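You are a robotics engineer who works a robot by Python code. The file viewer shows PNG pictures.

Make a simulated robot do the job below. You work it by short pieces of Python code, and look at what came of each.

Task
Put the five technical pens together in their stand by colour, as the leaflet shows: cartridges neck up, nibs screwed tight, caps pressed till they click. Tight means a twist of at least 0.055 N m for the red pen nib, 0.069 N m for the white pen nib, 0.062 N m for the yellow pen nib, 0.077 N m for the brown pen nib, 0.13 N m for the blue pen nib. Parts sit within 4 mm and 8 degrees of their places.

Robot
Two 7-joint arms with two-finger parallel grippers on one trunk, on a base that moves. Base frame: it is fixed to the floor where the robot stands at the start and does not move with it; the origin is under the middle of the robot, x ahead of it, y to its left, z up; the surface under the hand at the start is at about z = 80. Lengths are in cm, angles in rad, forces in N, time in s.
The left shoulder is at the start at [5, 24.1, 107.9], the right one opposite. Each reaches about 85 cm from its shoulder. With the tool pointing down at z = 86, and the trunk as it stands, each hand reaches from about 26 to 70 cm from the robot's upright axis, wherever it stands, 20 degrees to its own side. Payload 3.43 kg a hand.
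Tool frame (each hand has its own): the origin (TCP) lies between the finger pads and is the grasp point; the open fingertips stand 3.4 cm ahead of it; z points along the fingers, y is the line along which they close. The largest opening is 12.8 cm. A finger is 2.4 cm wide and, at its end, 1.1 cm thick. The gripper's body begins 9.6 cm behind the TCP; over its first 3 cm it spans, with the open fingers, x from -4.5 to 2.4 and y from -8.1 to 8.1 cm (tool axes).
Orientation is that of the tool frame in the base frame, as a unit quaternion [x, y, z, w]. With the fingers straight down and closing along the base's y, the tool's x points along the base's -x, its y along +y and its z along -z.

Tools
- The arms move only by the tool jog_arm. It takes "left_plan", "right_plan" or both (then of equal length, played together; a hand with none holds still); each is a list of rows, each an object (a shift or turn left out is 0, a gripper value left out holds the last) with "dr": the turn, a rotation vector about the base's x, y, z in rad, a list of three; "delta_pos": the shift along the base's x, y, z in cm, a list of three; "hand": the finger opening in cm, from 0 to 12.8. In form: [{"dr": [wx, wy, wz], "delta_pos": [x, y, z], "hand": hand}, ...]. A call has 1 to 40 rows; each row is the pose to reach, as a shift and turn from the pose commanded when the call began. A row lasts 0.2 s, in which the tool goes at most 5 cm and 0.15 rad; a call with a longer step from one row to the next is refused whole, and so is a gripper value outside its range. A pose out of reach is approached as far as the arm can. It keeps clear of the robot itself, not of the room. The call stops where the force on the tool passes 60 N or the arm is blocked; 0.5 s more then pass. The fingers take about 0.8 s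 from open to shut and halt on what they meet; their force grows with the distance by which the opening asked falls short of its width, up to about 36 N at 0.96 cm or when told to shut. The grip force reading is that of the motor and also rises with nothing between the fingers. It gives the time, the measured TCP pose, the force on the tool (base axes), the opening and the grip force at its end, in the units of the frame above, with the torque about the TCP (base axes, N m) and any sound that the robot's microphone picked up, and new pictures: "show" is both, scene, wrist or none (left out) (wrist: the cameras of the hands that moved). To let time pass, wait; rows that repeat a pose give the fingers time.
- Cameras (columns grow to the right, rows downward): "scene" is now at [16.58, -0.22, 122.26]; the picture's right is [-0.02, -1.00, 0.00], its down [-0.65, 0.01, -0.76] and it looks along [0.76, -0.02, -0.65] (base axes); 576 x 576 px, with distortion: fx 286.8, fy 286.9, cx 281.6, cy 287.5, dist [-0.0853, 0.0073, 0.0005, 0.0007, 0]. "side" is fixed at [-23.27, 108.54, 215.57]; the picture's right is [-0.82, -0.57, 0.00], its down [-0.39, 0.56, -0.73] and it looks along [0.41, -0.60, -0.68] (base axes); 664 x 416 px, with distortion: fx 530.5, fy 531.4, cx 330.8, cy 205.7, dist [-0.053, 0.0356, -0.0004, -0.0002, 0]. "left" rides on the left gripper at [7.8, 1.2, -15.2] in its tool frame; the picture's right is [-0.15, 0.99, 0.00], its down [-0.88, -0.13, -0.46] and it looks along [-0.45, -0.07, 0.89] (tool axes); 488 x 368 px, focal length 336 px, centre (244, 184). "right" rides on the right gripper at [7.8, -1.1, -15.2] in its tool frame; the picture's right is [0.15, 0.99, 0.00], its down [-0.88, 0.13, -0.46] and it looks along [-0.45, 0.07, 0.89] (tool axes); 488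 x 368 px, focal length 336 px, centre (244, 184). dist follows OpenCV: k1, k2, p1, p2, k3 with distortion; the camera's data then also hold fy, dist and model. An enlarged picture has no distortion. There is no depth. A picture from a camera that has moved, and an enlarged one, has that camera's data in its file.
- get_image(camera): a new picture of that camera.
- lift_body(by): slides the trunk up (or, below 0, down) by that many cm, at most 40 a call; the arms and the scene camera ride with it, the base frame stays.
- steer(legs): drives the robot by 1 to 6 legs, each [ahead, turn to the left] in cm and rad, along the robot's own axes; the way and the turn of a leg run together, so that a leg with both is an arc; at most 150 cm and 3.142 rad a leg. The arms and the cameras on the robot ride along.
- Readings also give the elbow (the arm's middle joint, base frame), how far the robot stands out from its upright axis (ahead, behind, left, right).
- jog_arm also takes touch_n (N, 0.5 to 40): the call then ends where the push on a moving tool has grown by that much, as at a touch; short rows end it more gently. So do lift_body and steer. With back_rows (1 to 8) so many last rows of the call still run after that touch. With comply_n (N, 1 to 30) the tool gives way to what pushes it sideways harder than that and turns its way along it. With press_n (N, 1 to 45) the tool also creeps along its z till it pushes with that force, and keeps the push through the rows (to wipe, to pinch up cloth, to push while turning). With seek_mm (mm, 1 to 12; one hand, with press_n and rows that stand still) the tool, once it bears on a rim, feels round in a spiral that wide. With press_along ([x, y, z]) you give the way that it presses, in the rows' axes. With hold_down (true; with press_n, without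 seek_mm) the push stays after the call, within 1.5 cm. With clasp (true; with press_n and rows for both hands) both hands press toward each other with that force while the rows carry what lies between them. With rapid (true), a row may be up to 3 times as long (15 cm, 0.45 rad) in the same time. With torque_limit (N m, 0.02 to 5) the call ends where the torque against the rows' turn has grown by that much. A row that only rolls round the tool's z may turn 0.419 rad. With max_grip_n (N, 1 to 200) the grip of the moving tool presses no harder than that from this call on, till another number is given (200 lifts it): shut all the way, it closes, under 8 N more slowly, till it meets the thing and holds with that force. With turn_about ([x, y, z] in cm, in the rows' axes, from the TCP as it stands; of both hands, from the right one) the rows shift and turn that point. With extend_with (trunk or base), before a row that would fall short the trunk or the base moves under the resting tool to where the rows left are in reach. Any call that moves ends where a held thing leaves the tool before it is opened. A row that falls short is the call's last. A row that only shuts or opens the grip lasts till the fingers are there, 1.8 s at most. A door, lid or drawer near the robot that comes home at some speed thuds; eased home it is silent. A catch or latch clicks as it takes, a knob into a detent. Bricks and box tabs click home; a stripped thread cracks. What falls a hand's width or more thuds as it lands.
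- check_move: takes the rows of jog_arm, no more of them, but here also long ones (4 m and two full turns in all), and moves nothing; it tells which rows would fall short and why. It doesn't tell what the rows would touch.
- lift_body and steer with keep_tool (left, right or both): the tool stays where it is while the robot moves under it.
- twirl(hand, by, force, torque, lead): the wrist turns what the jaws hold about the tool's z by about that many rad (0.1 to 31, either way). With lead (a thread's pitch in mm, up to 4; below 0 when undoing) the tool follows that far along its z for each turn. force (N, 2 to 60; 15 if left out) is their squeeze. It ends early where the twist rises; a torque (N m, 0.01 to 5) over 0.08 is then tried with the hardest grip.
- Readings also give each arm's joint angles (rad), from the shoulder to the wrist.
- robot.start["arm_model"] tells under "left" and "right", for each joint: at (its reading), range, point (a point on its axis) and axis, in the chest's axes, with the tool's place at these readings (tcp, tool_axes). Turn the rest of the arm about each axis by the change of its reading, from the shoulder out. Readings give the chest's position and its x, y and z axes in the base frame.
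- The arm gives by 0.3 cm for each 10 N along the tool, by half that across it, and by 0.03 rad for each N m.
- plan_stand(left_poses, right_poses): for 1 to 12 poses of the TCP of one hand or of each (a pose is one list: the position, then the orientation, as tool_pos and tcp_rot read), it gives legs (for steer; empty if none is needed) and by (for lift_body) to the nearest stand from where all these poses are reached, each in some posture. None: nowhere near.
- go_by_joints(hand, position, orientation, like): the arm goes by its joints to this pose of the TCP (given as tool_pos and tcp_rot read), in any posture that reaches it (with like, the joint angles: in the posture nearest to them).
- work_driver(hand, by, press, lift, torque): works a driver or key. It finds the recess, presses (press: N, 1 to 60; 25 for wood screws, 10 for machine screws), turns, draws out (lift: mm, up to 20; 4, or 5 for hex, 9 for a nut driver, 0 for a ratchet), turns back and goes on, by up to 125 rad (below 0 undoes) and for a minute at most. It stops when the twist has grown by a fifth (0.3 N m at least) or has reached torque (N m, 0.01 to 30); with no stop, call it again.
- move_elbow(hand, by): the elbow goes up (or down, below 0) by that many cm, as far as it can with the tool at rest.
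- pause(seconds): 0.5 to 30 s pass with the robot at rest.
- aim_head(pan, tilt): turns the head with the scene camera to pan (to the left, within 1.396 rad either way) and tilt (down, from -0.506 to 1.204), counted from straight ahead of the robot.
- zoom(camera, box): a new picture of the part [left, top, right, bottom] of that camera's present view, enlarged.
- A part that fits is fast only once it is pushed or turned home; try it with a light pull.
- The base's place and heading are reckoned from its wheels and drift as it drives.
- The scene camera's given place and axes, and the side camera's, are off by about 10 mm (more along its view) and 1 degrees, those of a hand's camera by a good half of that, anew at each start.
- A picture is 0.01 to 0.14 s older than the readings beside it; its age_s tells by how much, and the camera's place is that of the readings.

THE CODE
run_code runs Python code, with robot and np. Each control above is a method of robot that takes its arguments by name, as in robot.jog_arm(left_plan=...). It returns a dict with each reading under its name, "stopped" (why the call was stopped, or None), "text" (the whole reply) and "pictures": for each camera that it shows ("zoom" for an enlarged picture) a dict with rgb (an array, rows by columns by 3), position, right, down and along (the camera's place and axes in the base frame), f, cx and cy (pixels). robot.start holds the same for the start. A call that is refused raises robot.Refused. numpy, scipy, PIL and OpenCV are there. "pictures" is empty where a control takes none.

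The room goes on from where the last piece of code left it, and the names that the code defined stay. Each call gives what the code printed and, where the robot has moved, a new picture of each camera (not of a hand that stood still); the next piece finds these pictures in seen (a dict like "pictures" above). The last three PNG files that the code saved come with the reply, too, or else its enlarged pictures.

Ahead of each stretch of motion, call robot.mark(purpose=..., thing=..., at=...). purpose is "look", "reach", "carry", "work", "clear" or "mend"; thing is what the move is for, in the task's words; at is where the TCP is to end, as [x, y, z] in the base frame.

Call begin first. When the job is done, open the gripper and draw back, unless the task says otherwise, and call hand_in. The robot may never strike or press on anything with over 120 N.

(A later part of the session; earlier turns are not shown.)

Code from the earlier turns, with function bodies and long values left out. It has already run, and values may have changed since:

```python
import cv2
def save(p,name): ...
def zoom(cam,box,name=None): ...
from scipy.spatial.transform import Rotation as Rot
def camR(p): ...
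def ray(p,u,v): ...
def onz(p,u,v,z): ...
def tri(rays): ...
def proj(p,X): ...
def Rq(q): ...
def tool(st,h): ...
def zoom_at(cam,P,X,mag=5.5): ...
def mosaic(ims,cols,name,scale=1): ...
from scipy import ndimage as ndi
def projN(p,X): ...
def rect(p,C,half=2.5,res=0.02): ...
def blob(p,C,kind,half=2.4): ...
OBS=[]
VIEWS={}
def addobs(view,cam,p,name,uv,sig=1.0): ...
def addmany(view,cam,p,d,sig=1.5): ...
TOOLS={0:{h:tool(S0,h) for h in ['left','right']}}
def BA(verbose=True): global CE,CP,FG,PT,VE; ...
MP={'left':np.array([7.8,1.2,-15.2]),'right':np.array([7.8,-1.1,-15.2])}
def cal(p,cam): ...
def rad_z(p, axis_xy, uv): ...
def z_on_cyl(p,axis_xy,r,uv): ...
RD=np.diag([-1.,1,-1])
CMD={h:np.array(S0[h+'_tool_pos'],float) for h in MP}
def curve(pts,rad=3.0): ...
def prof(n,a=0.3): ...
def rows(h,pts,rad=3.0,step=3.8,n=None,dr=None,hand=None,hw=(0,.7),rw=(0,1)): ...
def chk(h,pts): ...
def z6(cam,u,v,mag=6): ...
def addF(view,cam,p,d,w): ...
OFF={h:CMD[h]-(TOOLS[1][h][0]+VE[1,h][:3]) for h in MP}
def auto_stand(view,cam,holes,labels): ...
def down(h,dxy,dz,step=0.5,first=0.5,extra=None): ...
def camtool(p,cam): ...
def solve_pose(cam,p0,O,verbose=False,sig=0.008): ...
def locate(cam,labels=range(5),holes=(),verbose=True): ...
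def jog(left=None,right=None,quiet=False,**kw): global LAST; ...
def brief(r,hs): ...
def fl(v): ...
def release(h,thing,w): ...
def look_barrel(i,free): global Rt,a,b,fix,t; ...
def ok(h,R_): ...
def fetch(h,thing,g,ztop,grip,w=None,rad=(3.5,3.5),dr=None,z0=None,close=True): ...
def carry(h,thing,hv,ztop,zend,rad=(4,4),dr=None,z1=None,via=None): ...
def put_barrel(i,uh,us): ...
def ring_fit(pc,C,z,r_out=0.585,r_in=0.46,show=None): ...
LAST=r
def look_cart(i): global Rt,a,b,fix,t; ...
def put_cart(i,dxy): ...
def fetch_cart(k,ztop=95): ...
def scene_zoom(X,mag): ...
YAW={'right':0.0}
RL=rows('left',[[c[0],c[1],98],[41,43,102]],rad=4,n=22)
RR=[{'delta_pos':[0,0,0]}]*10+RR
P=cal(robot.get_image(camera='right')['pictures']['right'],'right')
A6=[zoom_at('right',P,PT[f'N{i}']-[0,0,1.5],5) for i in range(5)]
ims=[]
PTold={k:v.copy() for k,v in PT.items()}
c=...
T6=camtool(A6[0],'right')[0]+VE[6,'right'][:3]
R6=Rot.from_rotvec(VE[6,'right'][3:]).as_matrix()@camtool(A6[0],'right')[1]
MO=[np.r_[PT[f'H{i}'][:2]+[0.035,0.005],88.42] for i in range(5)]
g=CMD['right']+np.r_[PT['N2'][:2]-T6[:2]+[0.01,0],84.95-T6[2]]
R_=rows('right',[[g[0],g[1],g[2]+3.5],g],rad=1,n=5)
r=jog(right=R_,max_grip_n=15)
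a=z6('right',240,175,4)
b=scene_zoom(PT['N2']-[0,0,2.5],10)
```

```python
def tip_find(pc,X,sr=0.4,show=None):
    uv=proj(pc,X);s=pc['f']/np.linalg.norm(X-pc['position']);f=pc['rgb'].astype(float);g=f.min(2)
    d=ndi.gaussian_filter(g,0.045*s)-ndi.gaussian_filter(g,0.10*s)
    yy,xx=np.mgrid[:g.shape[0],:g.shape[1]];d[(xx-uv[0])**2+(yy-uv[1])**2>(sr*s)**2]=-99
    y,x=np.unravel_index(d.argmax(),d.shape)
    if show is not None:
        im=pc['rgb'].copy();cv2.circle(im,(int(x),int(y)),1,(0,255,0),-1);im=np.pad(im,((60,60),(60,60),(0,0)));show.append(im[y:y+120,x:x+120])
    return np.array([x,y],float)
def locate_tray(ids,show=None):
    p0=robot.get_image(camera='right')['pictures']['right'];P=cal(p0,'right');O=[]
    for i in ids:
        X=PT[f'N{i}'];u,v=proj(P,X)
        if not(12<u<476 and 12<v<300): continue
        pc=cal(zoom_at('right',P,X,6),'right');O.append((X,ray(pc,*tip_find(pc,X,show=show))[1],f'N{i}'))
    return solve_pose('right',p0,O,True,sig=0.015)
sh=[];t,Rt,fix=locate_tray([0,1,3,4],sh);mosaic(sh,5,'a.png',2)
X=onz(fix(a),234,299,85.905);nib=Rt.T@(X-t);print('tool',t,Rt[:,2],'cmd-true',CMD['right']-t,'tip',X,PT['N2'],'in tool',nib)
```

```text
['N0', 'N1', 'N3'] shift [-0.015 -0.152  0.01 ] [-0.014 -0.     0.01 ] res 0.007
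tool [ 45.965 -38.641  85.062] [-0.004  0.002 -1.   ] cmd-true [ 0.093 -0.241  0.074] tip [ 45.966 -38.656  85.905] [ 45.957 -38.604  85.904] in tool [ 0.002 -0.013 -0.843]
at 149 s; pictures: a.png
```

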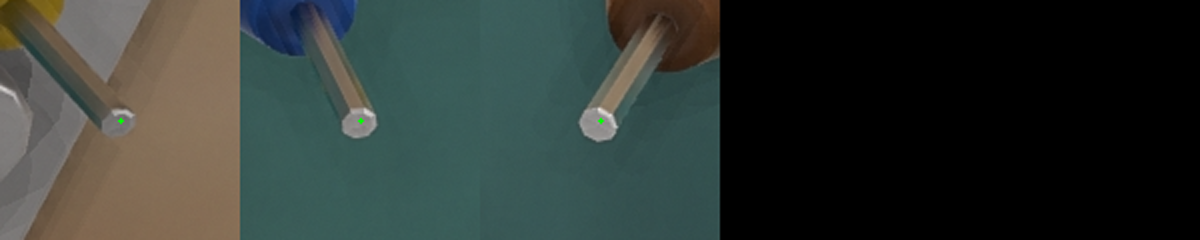

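```python
OFF['right']=np.array([0.09,-0.22,0.1]);nb=np.array([0,0,3.96])
def look_on(i,pt,rr,zt,rt,mag=6):
    """pt: foot centre in the tool; rr its radius; target ring at height zt with radius rt"""
    global t,Rt,fix,a,b
    t,Rt,fix=locate('right');print('tool',t,Rt[:,2],'cmd-true',CMD['right']-t)
    Ph=fix(robot.get_image(camera='right')['pictures']['right'])
    a=zoom_at('right',Ph,t+Rt@pt,mag);b=scene_zoom(np.r_[MO[i][:2],zt+0.8],12);ims=[]
    for q,pc in((a,fix(a)),(b,cal(b,'scene'))):
        im=np.clip(255*(q['rgb']/255.)**0.65,0,255).astype(np.uint8)
        for ang in np.radians(np.arange(0,360,30)):
            e=np.array([np.cos(ang),np.sin(ang),0])
            if (Rt@e)[0]<0.1: cv2.circle(im,tuple(np.round(proj(pc,t+Rt@(pt+rr*e))*16).astype(int)),18,(0,255,0),-1,cv2.LINE_AA,4)
            if e[0]<0.1:
                cv2.circle(im,tuple(np.round(proj(pc,np.r_[MO[i][:2],zt]+rt*e)*16).astype(int)),16,(255,0,255),-1,cv2.LINE_AA,4)
        for ang in np.radians([120,180,240]):
            cv2.circle(im,tuple(np.round(proj(pc,np.r_[MO[i][:2],87.66]+0.81*np.array([np.cos(ang),np.sin(ang),0]))*16).astype(int)),16,(0,255,255),-1,cv2.LINE_AA,4)
        ims.append(im)
    mosaic(ims,2,'b.png',1.5);print('foot',t+Rt@pt,'mouth',MO[i])
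carry('right','red pen nib',np.r_[MO[0][:2],94.0]+OFF['right'],96.5,91.7,rad=(6,2))
look_on(0,nb,0.84,88.42,0.585);print(LAST['text'])
```

```text
right t 153.7 pos [43.83, 12.92, 93.94] cmd [43.838 12.759 94.1  ] q [-0.001, 1.0, 0.001, -0.002] F [-0.9, -0.3, 0.3] M [-0.01, 0.02, -0.02] w 1.64 14.2
['L0', 'L1', 'L2'] shift [ 0.006 -0.011  0.139] [-0.053  0.005  0.033] res 0.002
tool [43.786 13.019 94.058] [-0.003  0.002 -1.   ] cmd-true [ 0.052 -0.26   0.042]
foot [43.773 13.028 90.098] mouth [43.748 12.978 88.42 ]
time: 153.7
left_tool_pos: [40.78, 42.83, 102.25]
left_tcp_rot: [0.0, 1.0, 0.001, -0.001]
left_wrist_force: [0.4, 0.9, 0.7]
left_moment: [-0.01, -0.01, -0.02]
left_gripper_width: 2.81
left_gripper_force: 0.0
left_joint angles: [1.885, 1.326, -1.593, 1.765, 1.702, -1.834, 0.454]
left_elbow: [13.95, 53.77, 118.04]
right_tool_pos: [43.83, 12.92, 93.94]
right_tcp_rot: [-0.001, 1.0, 0.001, -0.002]
right_wrist_force: [-0.9, -0.3, 0.3]
right_moment: [-0.01, 0.02, -0.02]
right_gripper_width: 1.64
right_gripper_force: 14.2
right_joint angles: [1.686, -0.208, -1.634, 1.127, -1.429, 1.539, -1.815]
right_elbow: [34.64, -15.65, 118.37]
right joints allow a turn about the tool's z of: [4.887, -1.047]
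trunk travel left (down, up): [-32.0, 8.1]
robot x, y, heading: [0.2, -0.06, -0.002]
stands out: [48.3, 28.0, 59.6, 30.1]
chest position: [-0.01, 0.02, 114.92]
chest axes: [[1.0, 0.0, 0.0], [0.0, 1.0, 0.0001], [0.0, -0.0001, 1.0]]
head pan, tilt: [-0.023, 0.714]
at 154 s; pictures: scene, right, side, b.png
```

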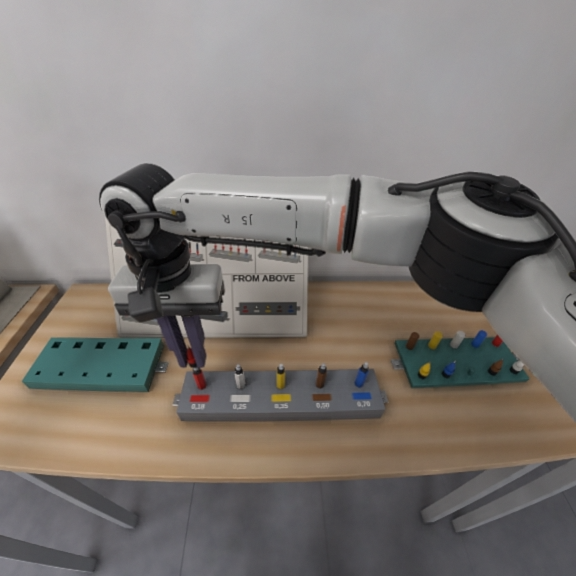

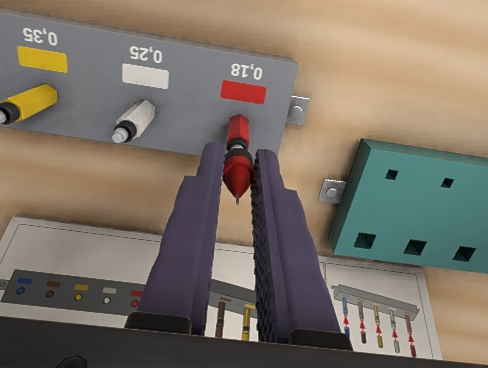

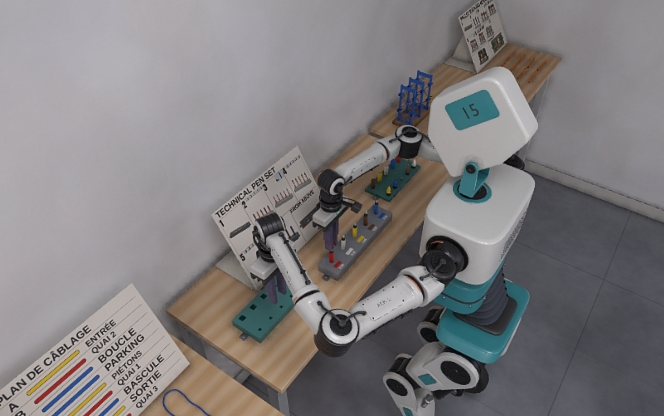

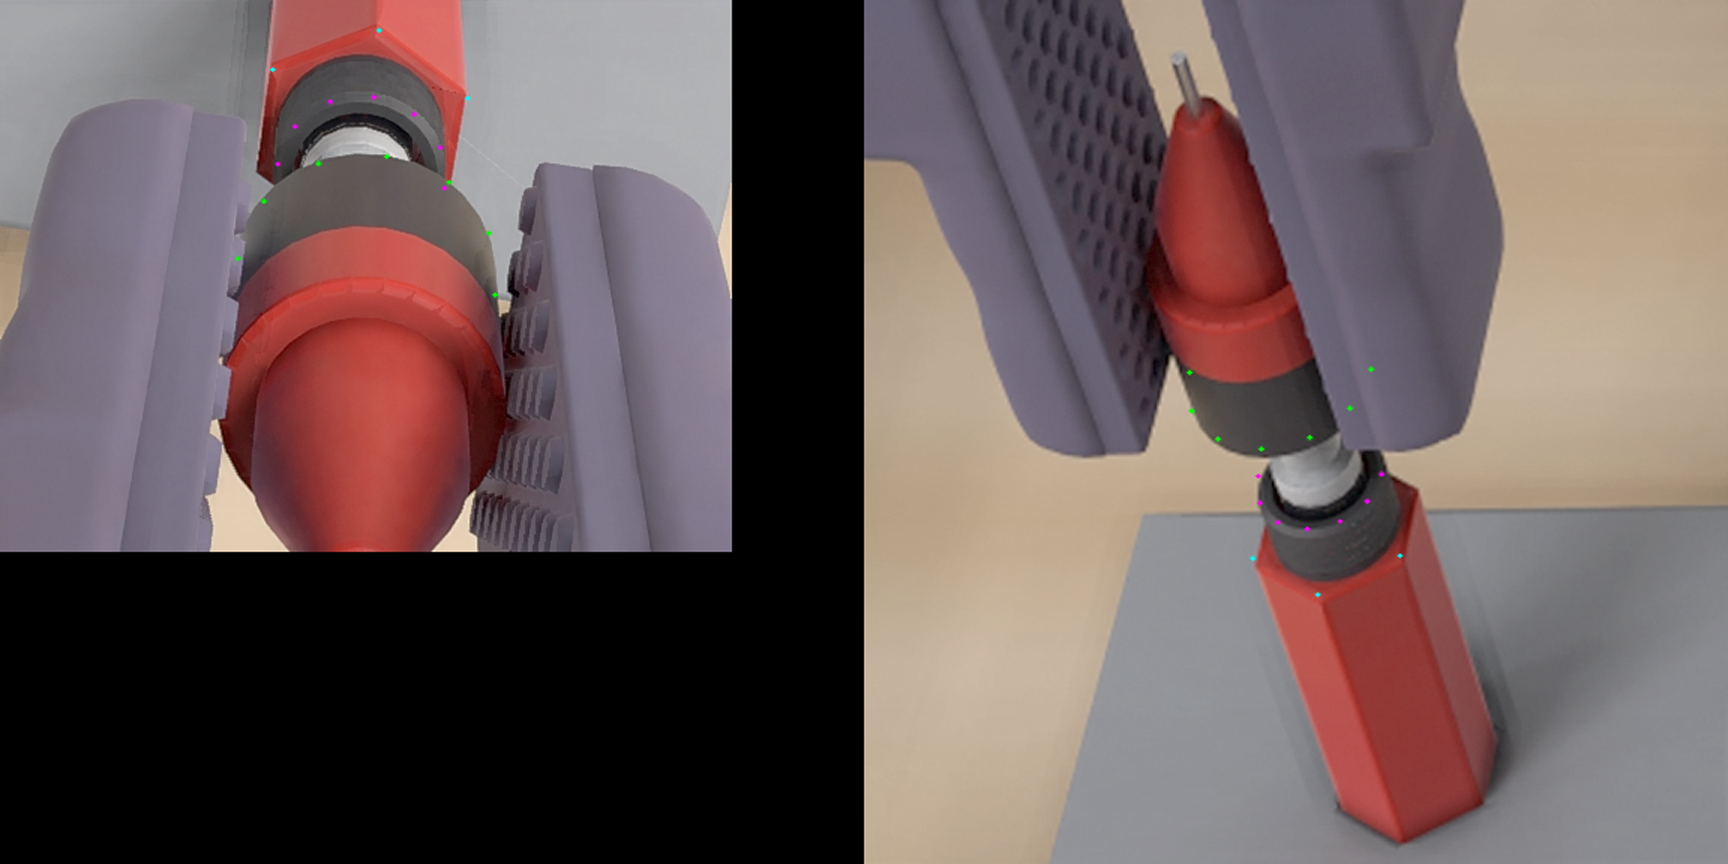

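```python
R_=down('right',(-0.02,-0.06),2.5,step=0.25,first=0.5)
r=jog(right=R_,touch_n=3)
look_on(0,nb,0.84,88.42,0.585)
```

```text
right t 155.9 pos [43.73, 12.95, 92.56] cmd [43.818 12.699 92.559] q [-0.001, 1.0, 0.001, -0.002] F [0.0, 0.7, 1.5] M [-0.02, 0.01, 0.04] w 1.64 14.4
STOPPED stopped in row 8 (right hand): the force on the tool changed by as much as was asked; the commanded pose now l
['L0', 'L1', 'L2'] shift [0.015 0.097 0.053] [-0.012  0.     0.035] res 0.003
tool [43.815 12.968 92.499] [-0.003  0.001 -1.   ] cmd-true [ 0.003 -0.27   0.061]
foot [43.802 12.973 88.539] mouth [43.748 12.978 88.42 ]
at 156 s; pictures: scene, right, side, b.png
```

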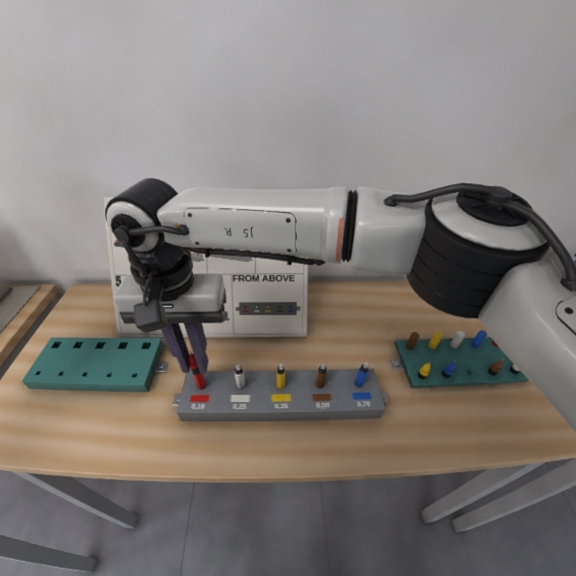

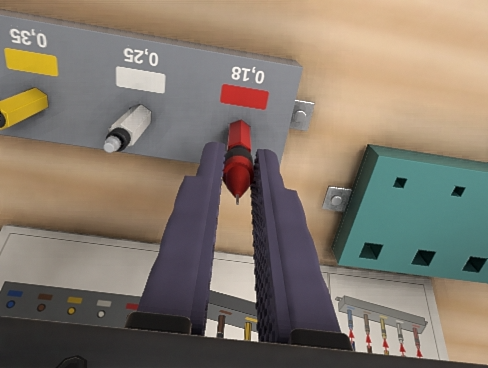

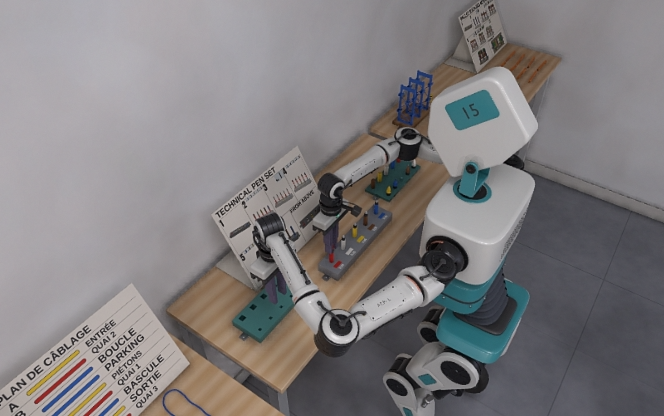

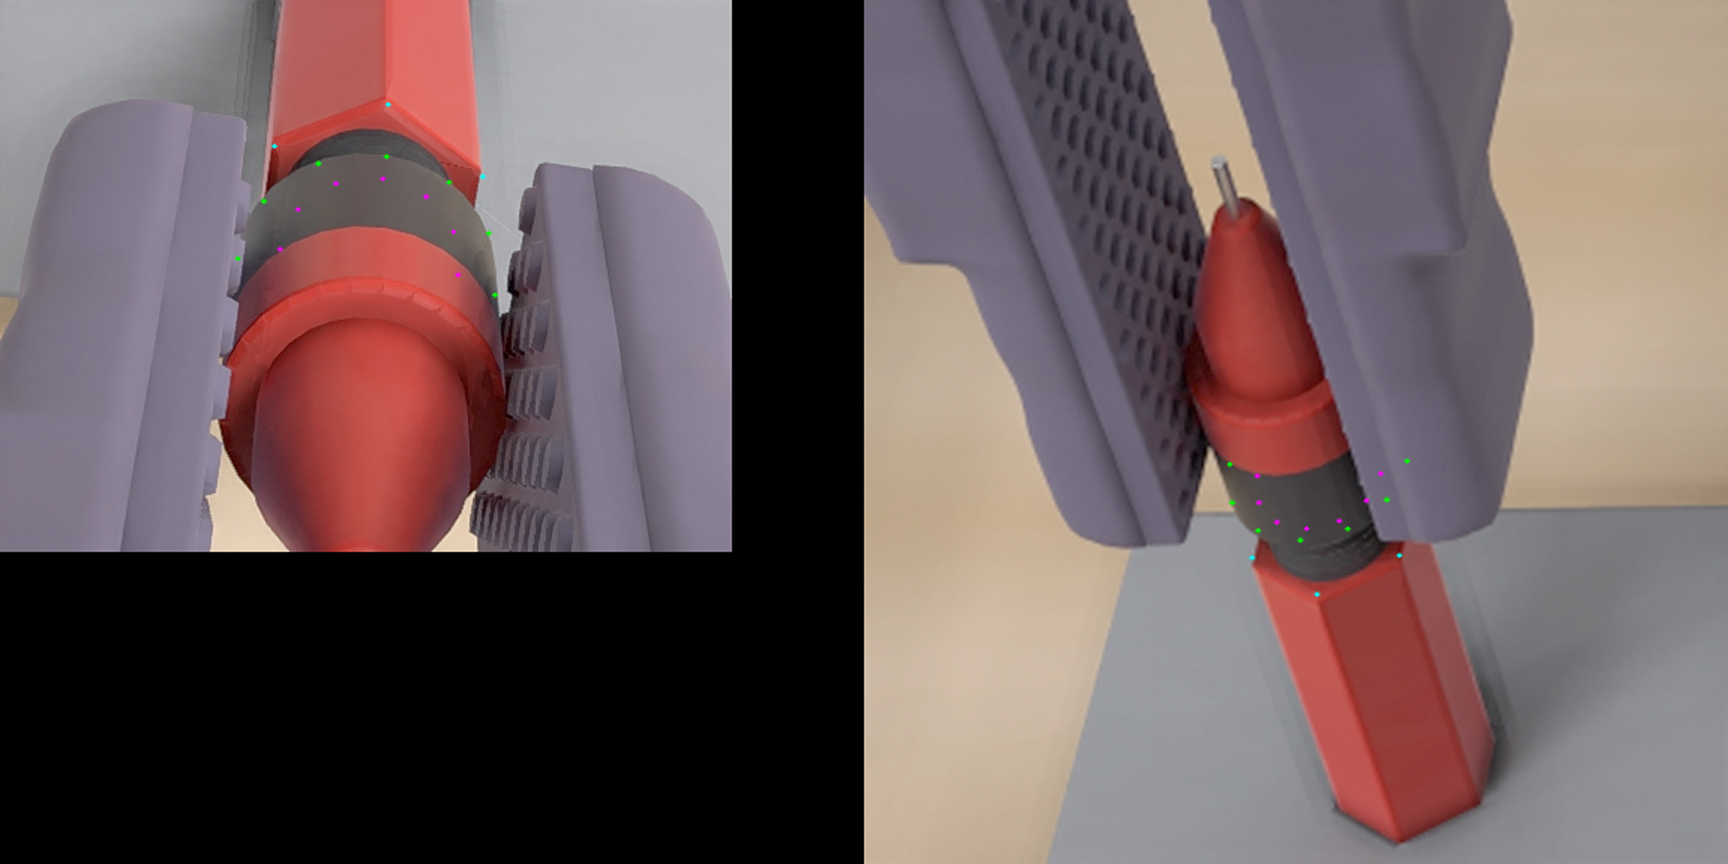

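```python
robot.mark(purpose='work',thing='red pen nib',at=fl(CMD['right']-[0,0,0.7]))
c=CMD['right'].copy()
r=jog(right=[{'delta_pos':[-0.07,-0.01,0]}]*4,press_n=4)
CMD['right'][:2]=c[:2]+[-0.07,-0.01]
look_on(0,nb,0.84,88.42,0.585)
```

```text
right t 156.8 pos [43.74, 12.88, 92.49] cmd [43.74 12.88 92.49] q [-0.001, 1.0, 0.001, -0.002] F [-0.6, 0.2, 3.9] M [-0.03, 0.02, 0.02] w 1.64 14.3
{'left_mean force': [0.38, -0.11, -0.28], 'right_mean force': [0.29, -0.47, 4.28]}
['L0', 'L1', 'L2'] shift [-0.005  0.019  0.07 ] [-0.023  0.004  0.036] res 0.002
tool [43.712 12.996 92.496] [-0.002  0.002 -1.   ] cmd-true [ 0.035 -0.307 -0.006]
foot [43.704 13.004 88.536] mouth [43.748 12.978 88.42 ]
at 157 s; pictures: scene, side, b.png
```

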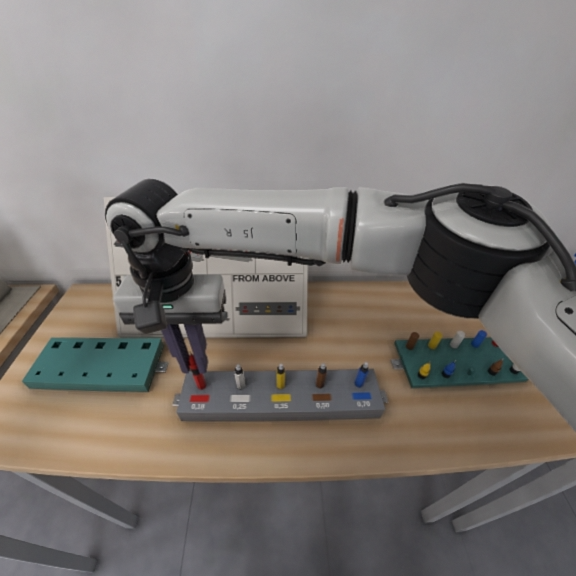

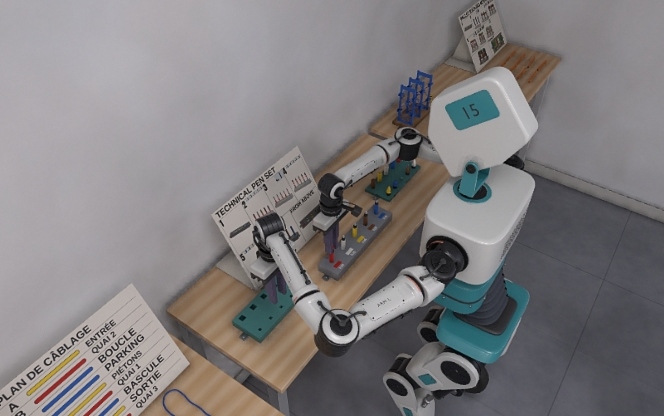

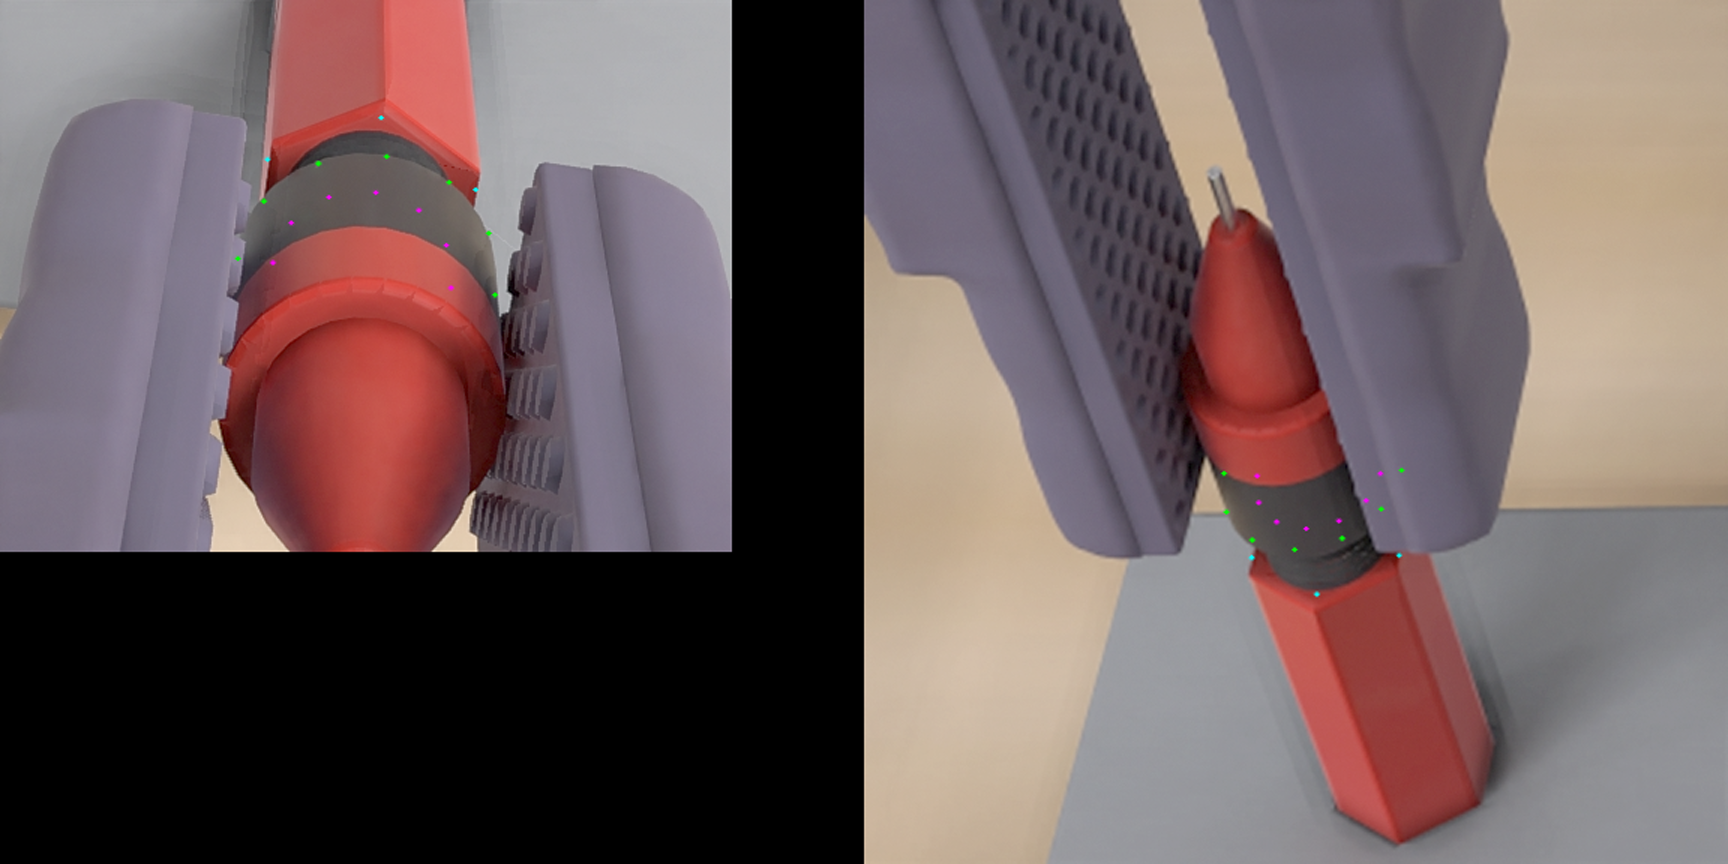

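```python
def turn_rows(total,step=0.35,shift=(0,0)):
    n=int(np.ceil(abs(total)/step))+1;u=prof(n,0.2);u=u
    while np.max(np.diff(np.r_[0,u]))*abs(total)>0.41: n+=1;u=prof(n,0.2)
    return [{'dr':[0,0,float(total*x)],'delta_pos':[float(shift[0]*min(1,3*x)),float(shift[1]*min(1,3*x)),0]} for x in u]
def yaw_of(r,h='right'):
    R=Rq(r[h+'_tcp_rot'])@RD.T;return np.arctan2(R[1,0],R[0,0])
c=CMD['right'].copy()
r=jog(right=turn_rows(-4.6,0.3,(0.04,-0.02)),press_n=4,torque_limit=0.06)
CMD['right'][:2]=c[:2]+[0.04,-0.02];print(r['text']);print('yaw',yaw_of(r))
b=scene_zoom(np.r_[MO[0][:2],89.2],12);a=z6('right',240,165,5);mosaic([a['rgb'],b['rgb']],2,'b.png',1.5)
```

```text
right t 160.6 pos [43.79, 12.91, 92.1] cmd [43.79 12.91 92.1 ] q [0.744, -0.668, -0.001, 0.0] F [-0.4, -0.1, 4.7] M [-0.04, 0.03, 0.04] w 1.64 14.3
time: 160.6
left_tool_pos: [40.76, 42.82, 102.27]
left_tcp_rot: [0.0, 1.0, 0.001, -0.001]
left_wrist_force: [-0.4, 0.1, -0.1]
left_moment: [-0.02, 0.02, 0.02]
left_gripper_width: 2.81
left_gripper_force: 0.1
left_joint angles: [1.885, 1.326, -1.593, 1.765, 1.702, -1.834, 0.454]
left_elbow: [13.95, 53.77, 118.04]
right_tool_pos: [43.79, 12.91, 92.1]
right_tcp_rot: [0.744, -0.668, -0.001, 0.0]
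right_wrist_force: [-0.4, -0.1, 4.7]
right_moment: [-0.04, 0.03, 0.04]
right_gripper_width: 1.64
right_gripper_force: 14.3
right_joint angles: [1.796, -0.232, -1.852, 1.136, -1.225, 1.37, 2.765]
right_elbow: [34.24, -15.03, 120.99]
right joints allow a turn about the tool's z of: [0.175, -5.76]
trunk travel left (down, up): [-32.0, 8.1]
robot x, y, heading: [0.2, -0.06, -0.002]
stands out: [50.5, 28.0, 59.6, 30.2]
chest position: [-0.04, 0.02, 114.93]
chest axes: [[1.0, 0.0, 0.0003], [0.0, 1.0, 0.0001], [-0.0003, -0.0001, 1.0]]
head pan, tilt: [-0.023, 0.714]
yaw 1.6783402828606087
at 161 s; pictures: scene, right, side, b.png
```

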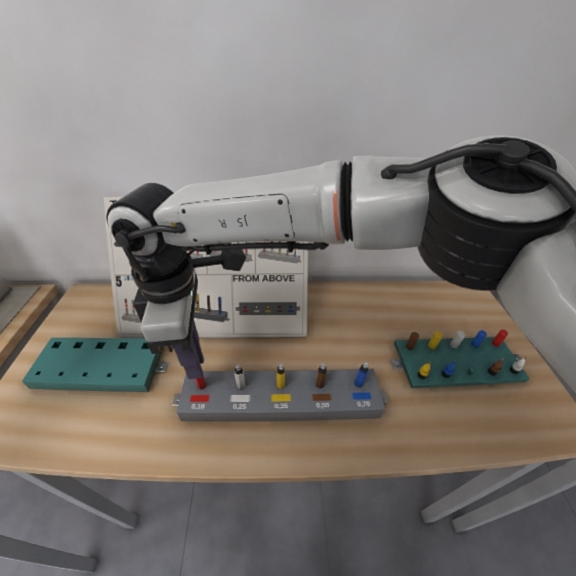

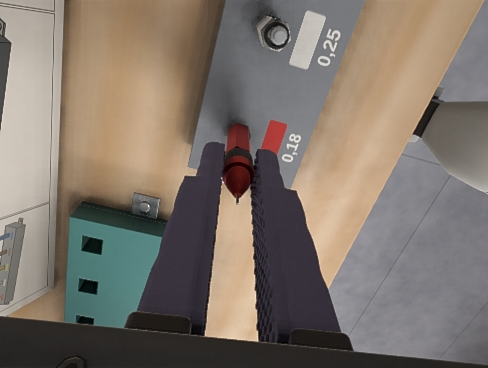

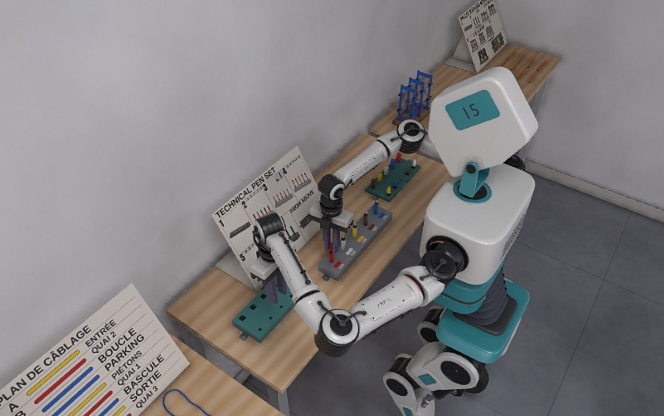

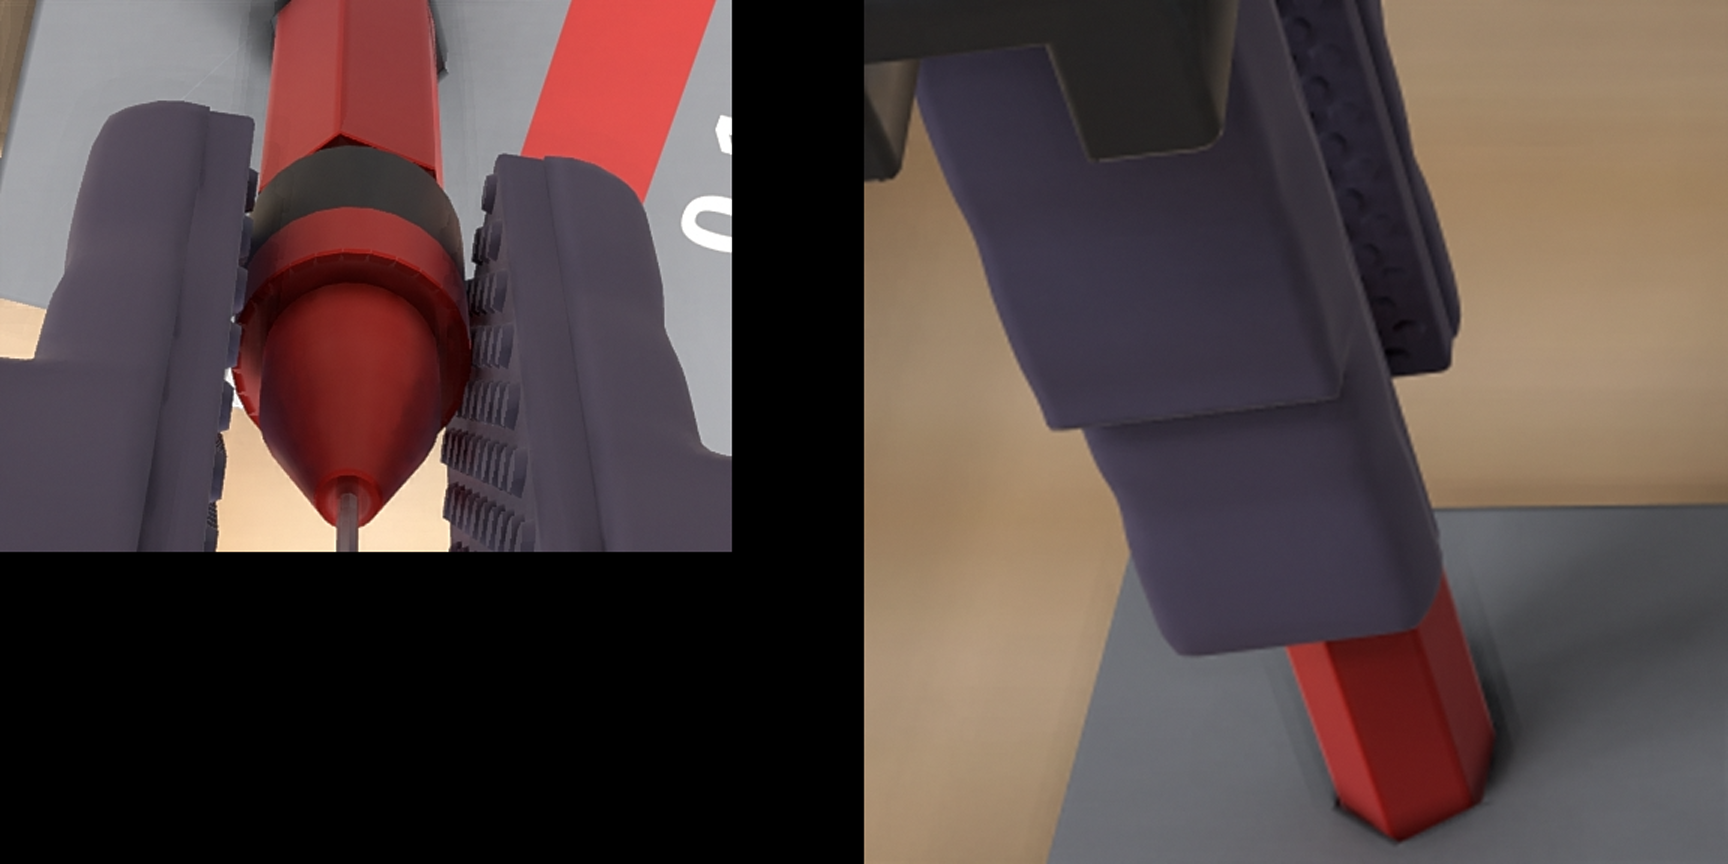

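```python
q=robot.get_image(camera='right');print(q.keys());print(q['text'])
t,Rt,fix=locate('right');print(t,camtool(a,'right')[0])
pc=cal(a,'right');tt,RR_=camtool(a,'right')
def tool_cyl(p,uv,r):
    pc=cal(p,'right');tt,R_=camtool(p,'right');o,d=ray(pc,*uv);o=R_.T@(o-tt);d=R_.T@d
    A=d[:2]@d[:2];B=o[:2]@d[:2];C=o[:2]@o[:2]-r*r;s=(-B-np.sqrt(B*B-A*C))/A;return o+d*s
print('shoulder',tool_cyl(a,(340/1.5,133/1.5),0.81),'foot',tool_cyl(a,(368/1.5,146/1.5),0.84))
save(z6('right',240,135,8),'a.png')
```

```text
dict_keys(['stopped', 'text', 'taken', 'pictures'])
taken
['L1'] shift [ 0.094 -0.025 -0.019] [-0.001 -0.014  0.012] res 0.0
[43.807 12.914 92.096] [43.712 12.939 92.115]
shoulder [ 0.776 -0.232  4.345] foot [ 0.84  -0.022  3.991]
at 161 s; pictures: a.png
```

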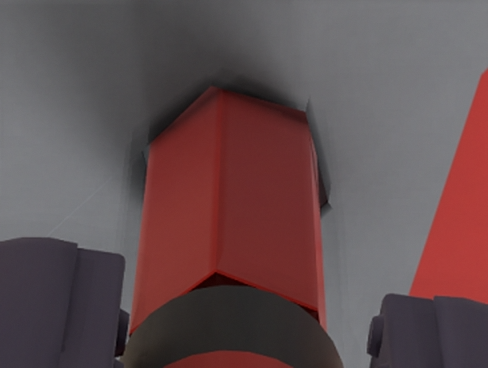

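```python
def regrip(back,grip,w=2.7):
    R_=[{'hand':w}]+[dict(q,hand=w) for q in turn_rows(back,0.36)];R_.append(dict(R_[-1],hand=0.0))
    return jog(right=R_,max_grip_n=grip)
YAW['right']=-4.6
r=regrip(5.4,9);YAW['right']+=5.4;print(yaw_of(r),r['right_joint angles'])
t,Rt,fix=locate('right');print(t)
a=z6('right',240,165,5);print(tool_cyl(a,(368/1.5,146/1.5),0.84));b=scene_zoom(np.r_[MO[0][:2],89.2],12)
mosaic([a['rgb'],b['rgb']],2,'a.png',1.5)
c=CMD['right'].copy()
r=jog(right=turn_rows(-2.4,0.2),press_n=3,torque_limit=0.04);CMD['right'][:2]=c[:2];print(yaw_of(r))
t,Rt,fix=locate('right');print(t)
a2=z6('right',240,165,5);b2=scene_zoom(np.r_[MO[0][:2],89.2],12)
mosaic([a2['rgb'],b2['rgb']],2,'b.png',1.5)
```

```text
right t 166.7 pos [43.75, 12.8, 91.89] cmd [43.788 12.669 92.1  ] q [-0.393, 0.92, 0.003, -0.002] F [-0.1, -0.4, 0.2] M [-0.01, 0.0, -0.01] w 1.64 10.4
0.807425738708826 [1.625, -0.202, -1.625, 1.136, -1.489, 1.532, -2.611]
['L0'] shift [0.182 0.091 0.043] [ 0.013 -0.023 -0.004] res 0.001
[43.743 12.904 91.881]
[ 0.84  -0.022  3.991]
right t 169.7 pos [43.73, 12.89, 91.88] cmd [43.73 12.89 91.88] q [0.717, 0.697, 0.0, 0.002] F [-1.3, 0.5, 1.9] M [0.0, 0.15, 0.01] w 1.64 9.8
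-1.5990869824960097
[] shift [0. 0. 0.] [0. 0. 0.] res None
[43.691 13.055 91.828]
at 170 s; pictures: scene, right, side, a.png, b.png
```

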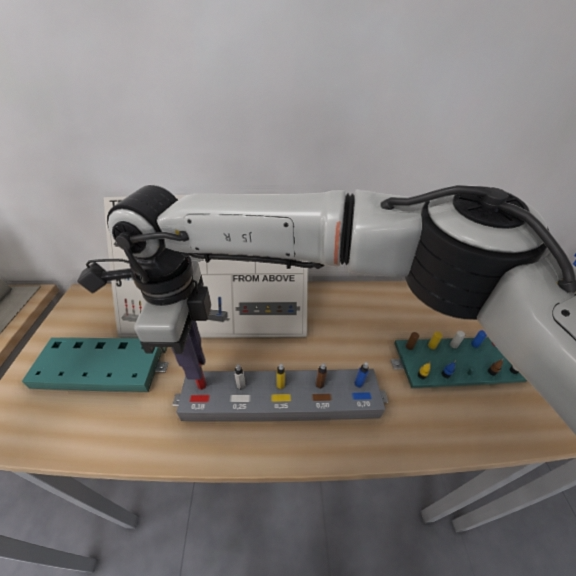

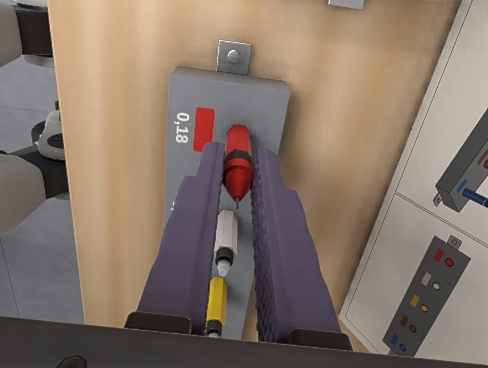

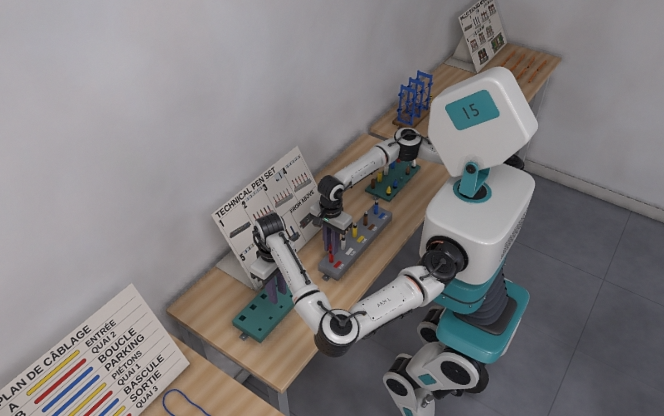

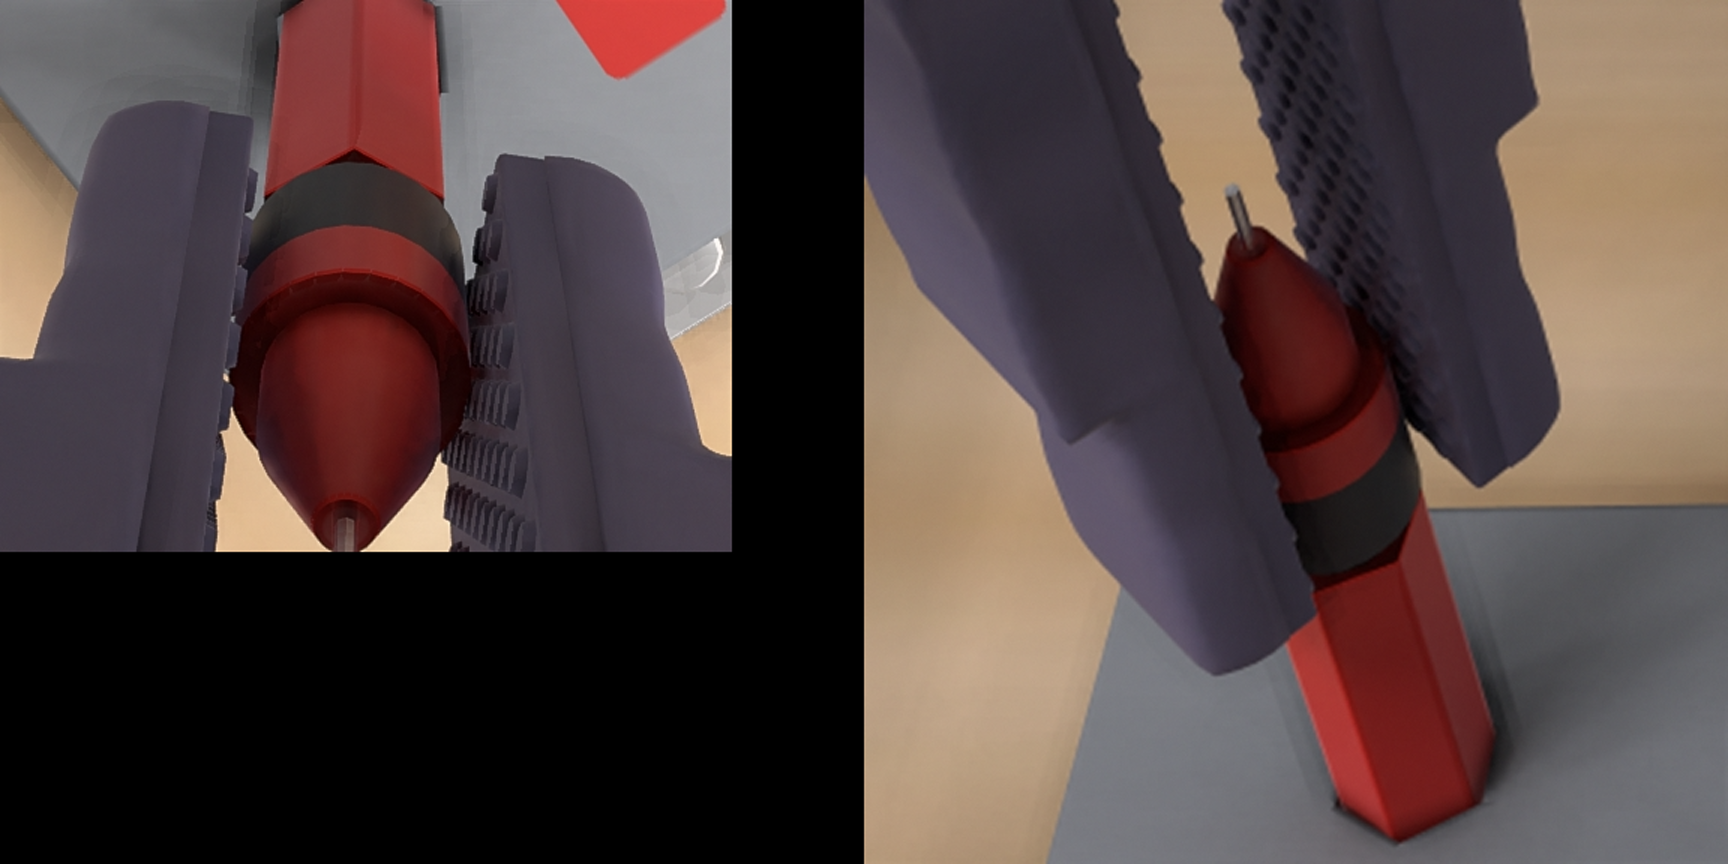

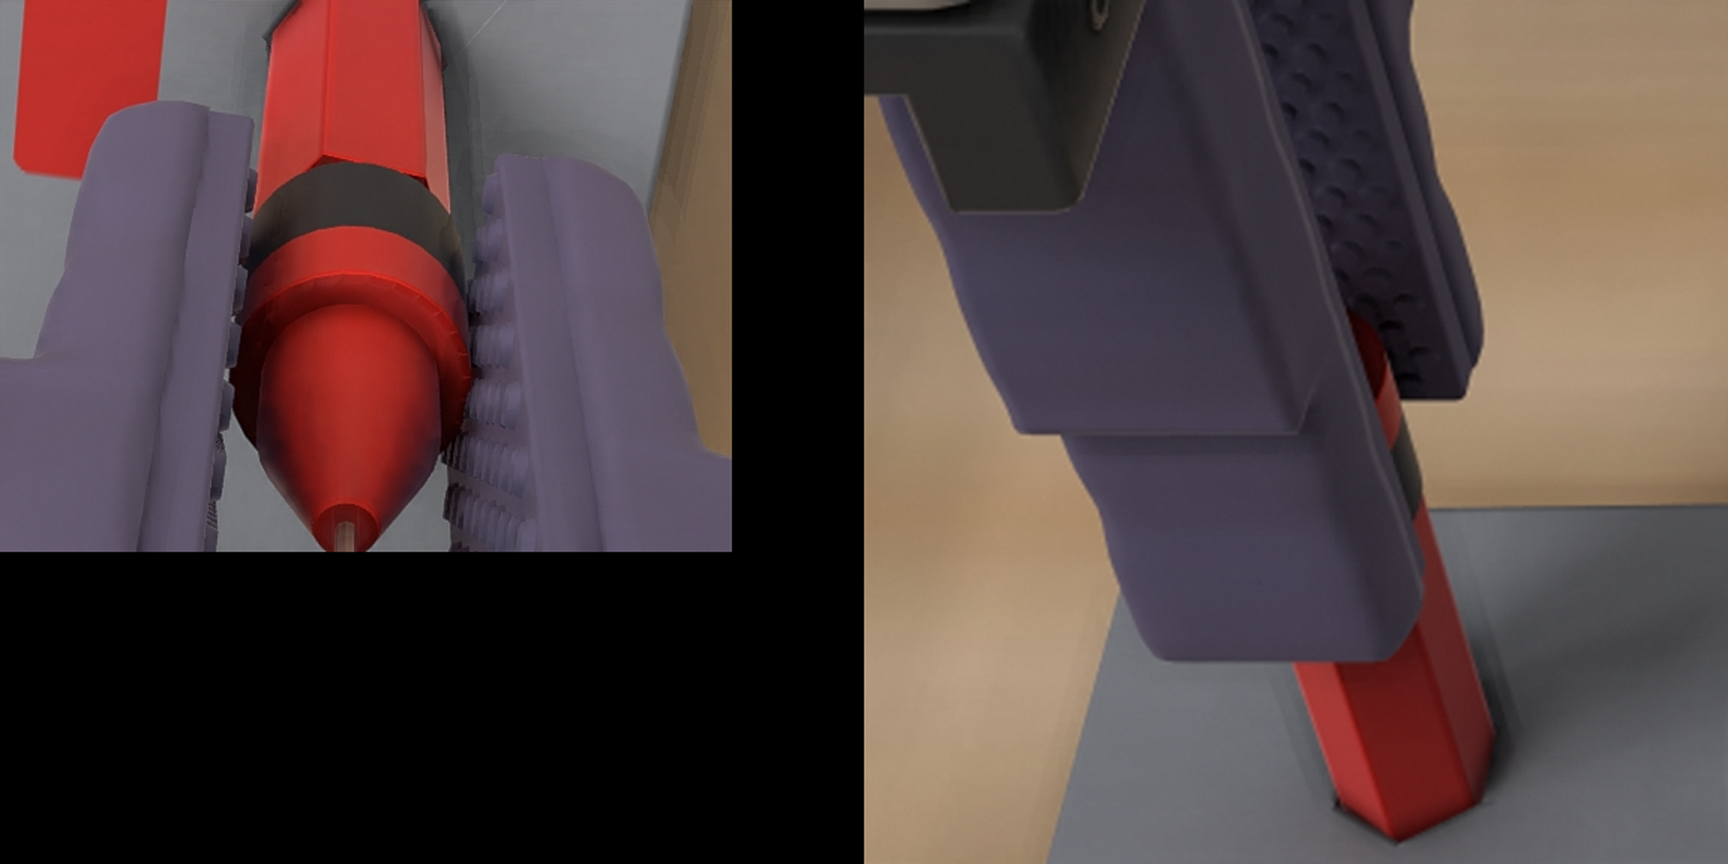

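```python
for p,vs,f in((a,[(354,148),(267,193),(442,197)],(360,162)),(a2,[(325,154),(428,177)],(360,164))):
    print([tool_cyl(p,np.array(v)/1.5,0.81) if abs(v[0]-355)<80 else None for v in vs],tool_cyl(p,np.array(f)/1.5,0.84))
pc=cal(b,'scene');print('tip',rad_z(pc,MO[0],((1232-864)/1.5,191/1.5)),'foot',z_on_cyl(pc,MO[0],0.84,((1360-864)/1.5,560/1.5)),'shoulder',z_on_cyl(pc,MO[0],0.81,((1316-864)/1.5,594/1.5)),onz(pc,(1316-864)/1.5,594/1.5,87.62))
save(z6('right',240,150,10),'a.png')
```

```text
[array([ 0.8  , -0.124,  4.009]), None, None] [ 0.836 -0.082  3.65 ]
[array([ 0.736, -0.337,  3.963]), array([0.66 , 0.47 , 3.989])] [ 0.836 -0.081  3.61 ]
tip (0.076, 92.82) foot 88.02 shoulder 87.63 [42.944 12.986 87.62 ]
at 170 s; pictures: a.png
```

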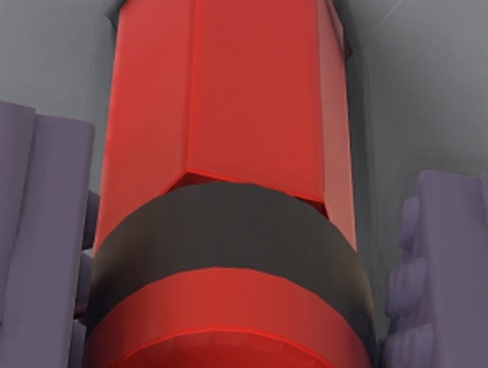

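```python
YAW['right']=-1.6
c=CMD['right'].copy()
r=jog(right=turn_rows(-3.0,0.22,(-0.04,0.01)),press_n=3,torque_limit=0.04);CMD['right'][:2]=c[:2]+[-0.04,0.01];print(yaw_of(r))
t,Rt,fix=locate('right');print(t)
a2=z6('right',240,165,5);b2=scene_zoom(np.r_[MO[0][:2],89.2],12)
mosaic([a2['rgb'],b2['rgb']],2,'b.png',1.5)
```

```text
right t 173.0 pos [43.69, 12.81, 91.62] cmd [43.69 12.81 91.62] q [0.744, -0.668, -0.003, -0.001] F [-0.5, -0.8, 3.3] M [0.02, 0.03, 0.02] w 1.64 9.7
1.67833396576299
['L1'] shift [ 0.113 -0.046 -0.024] [-0.003 -0.016  0.014] res 0.001
[43.813 12.89  91.527]
at 173 s; pictures: scene, right, side, b.png
```

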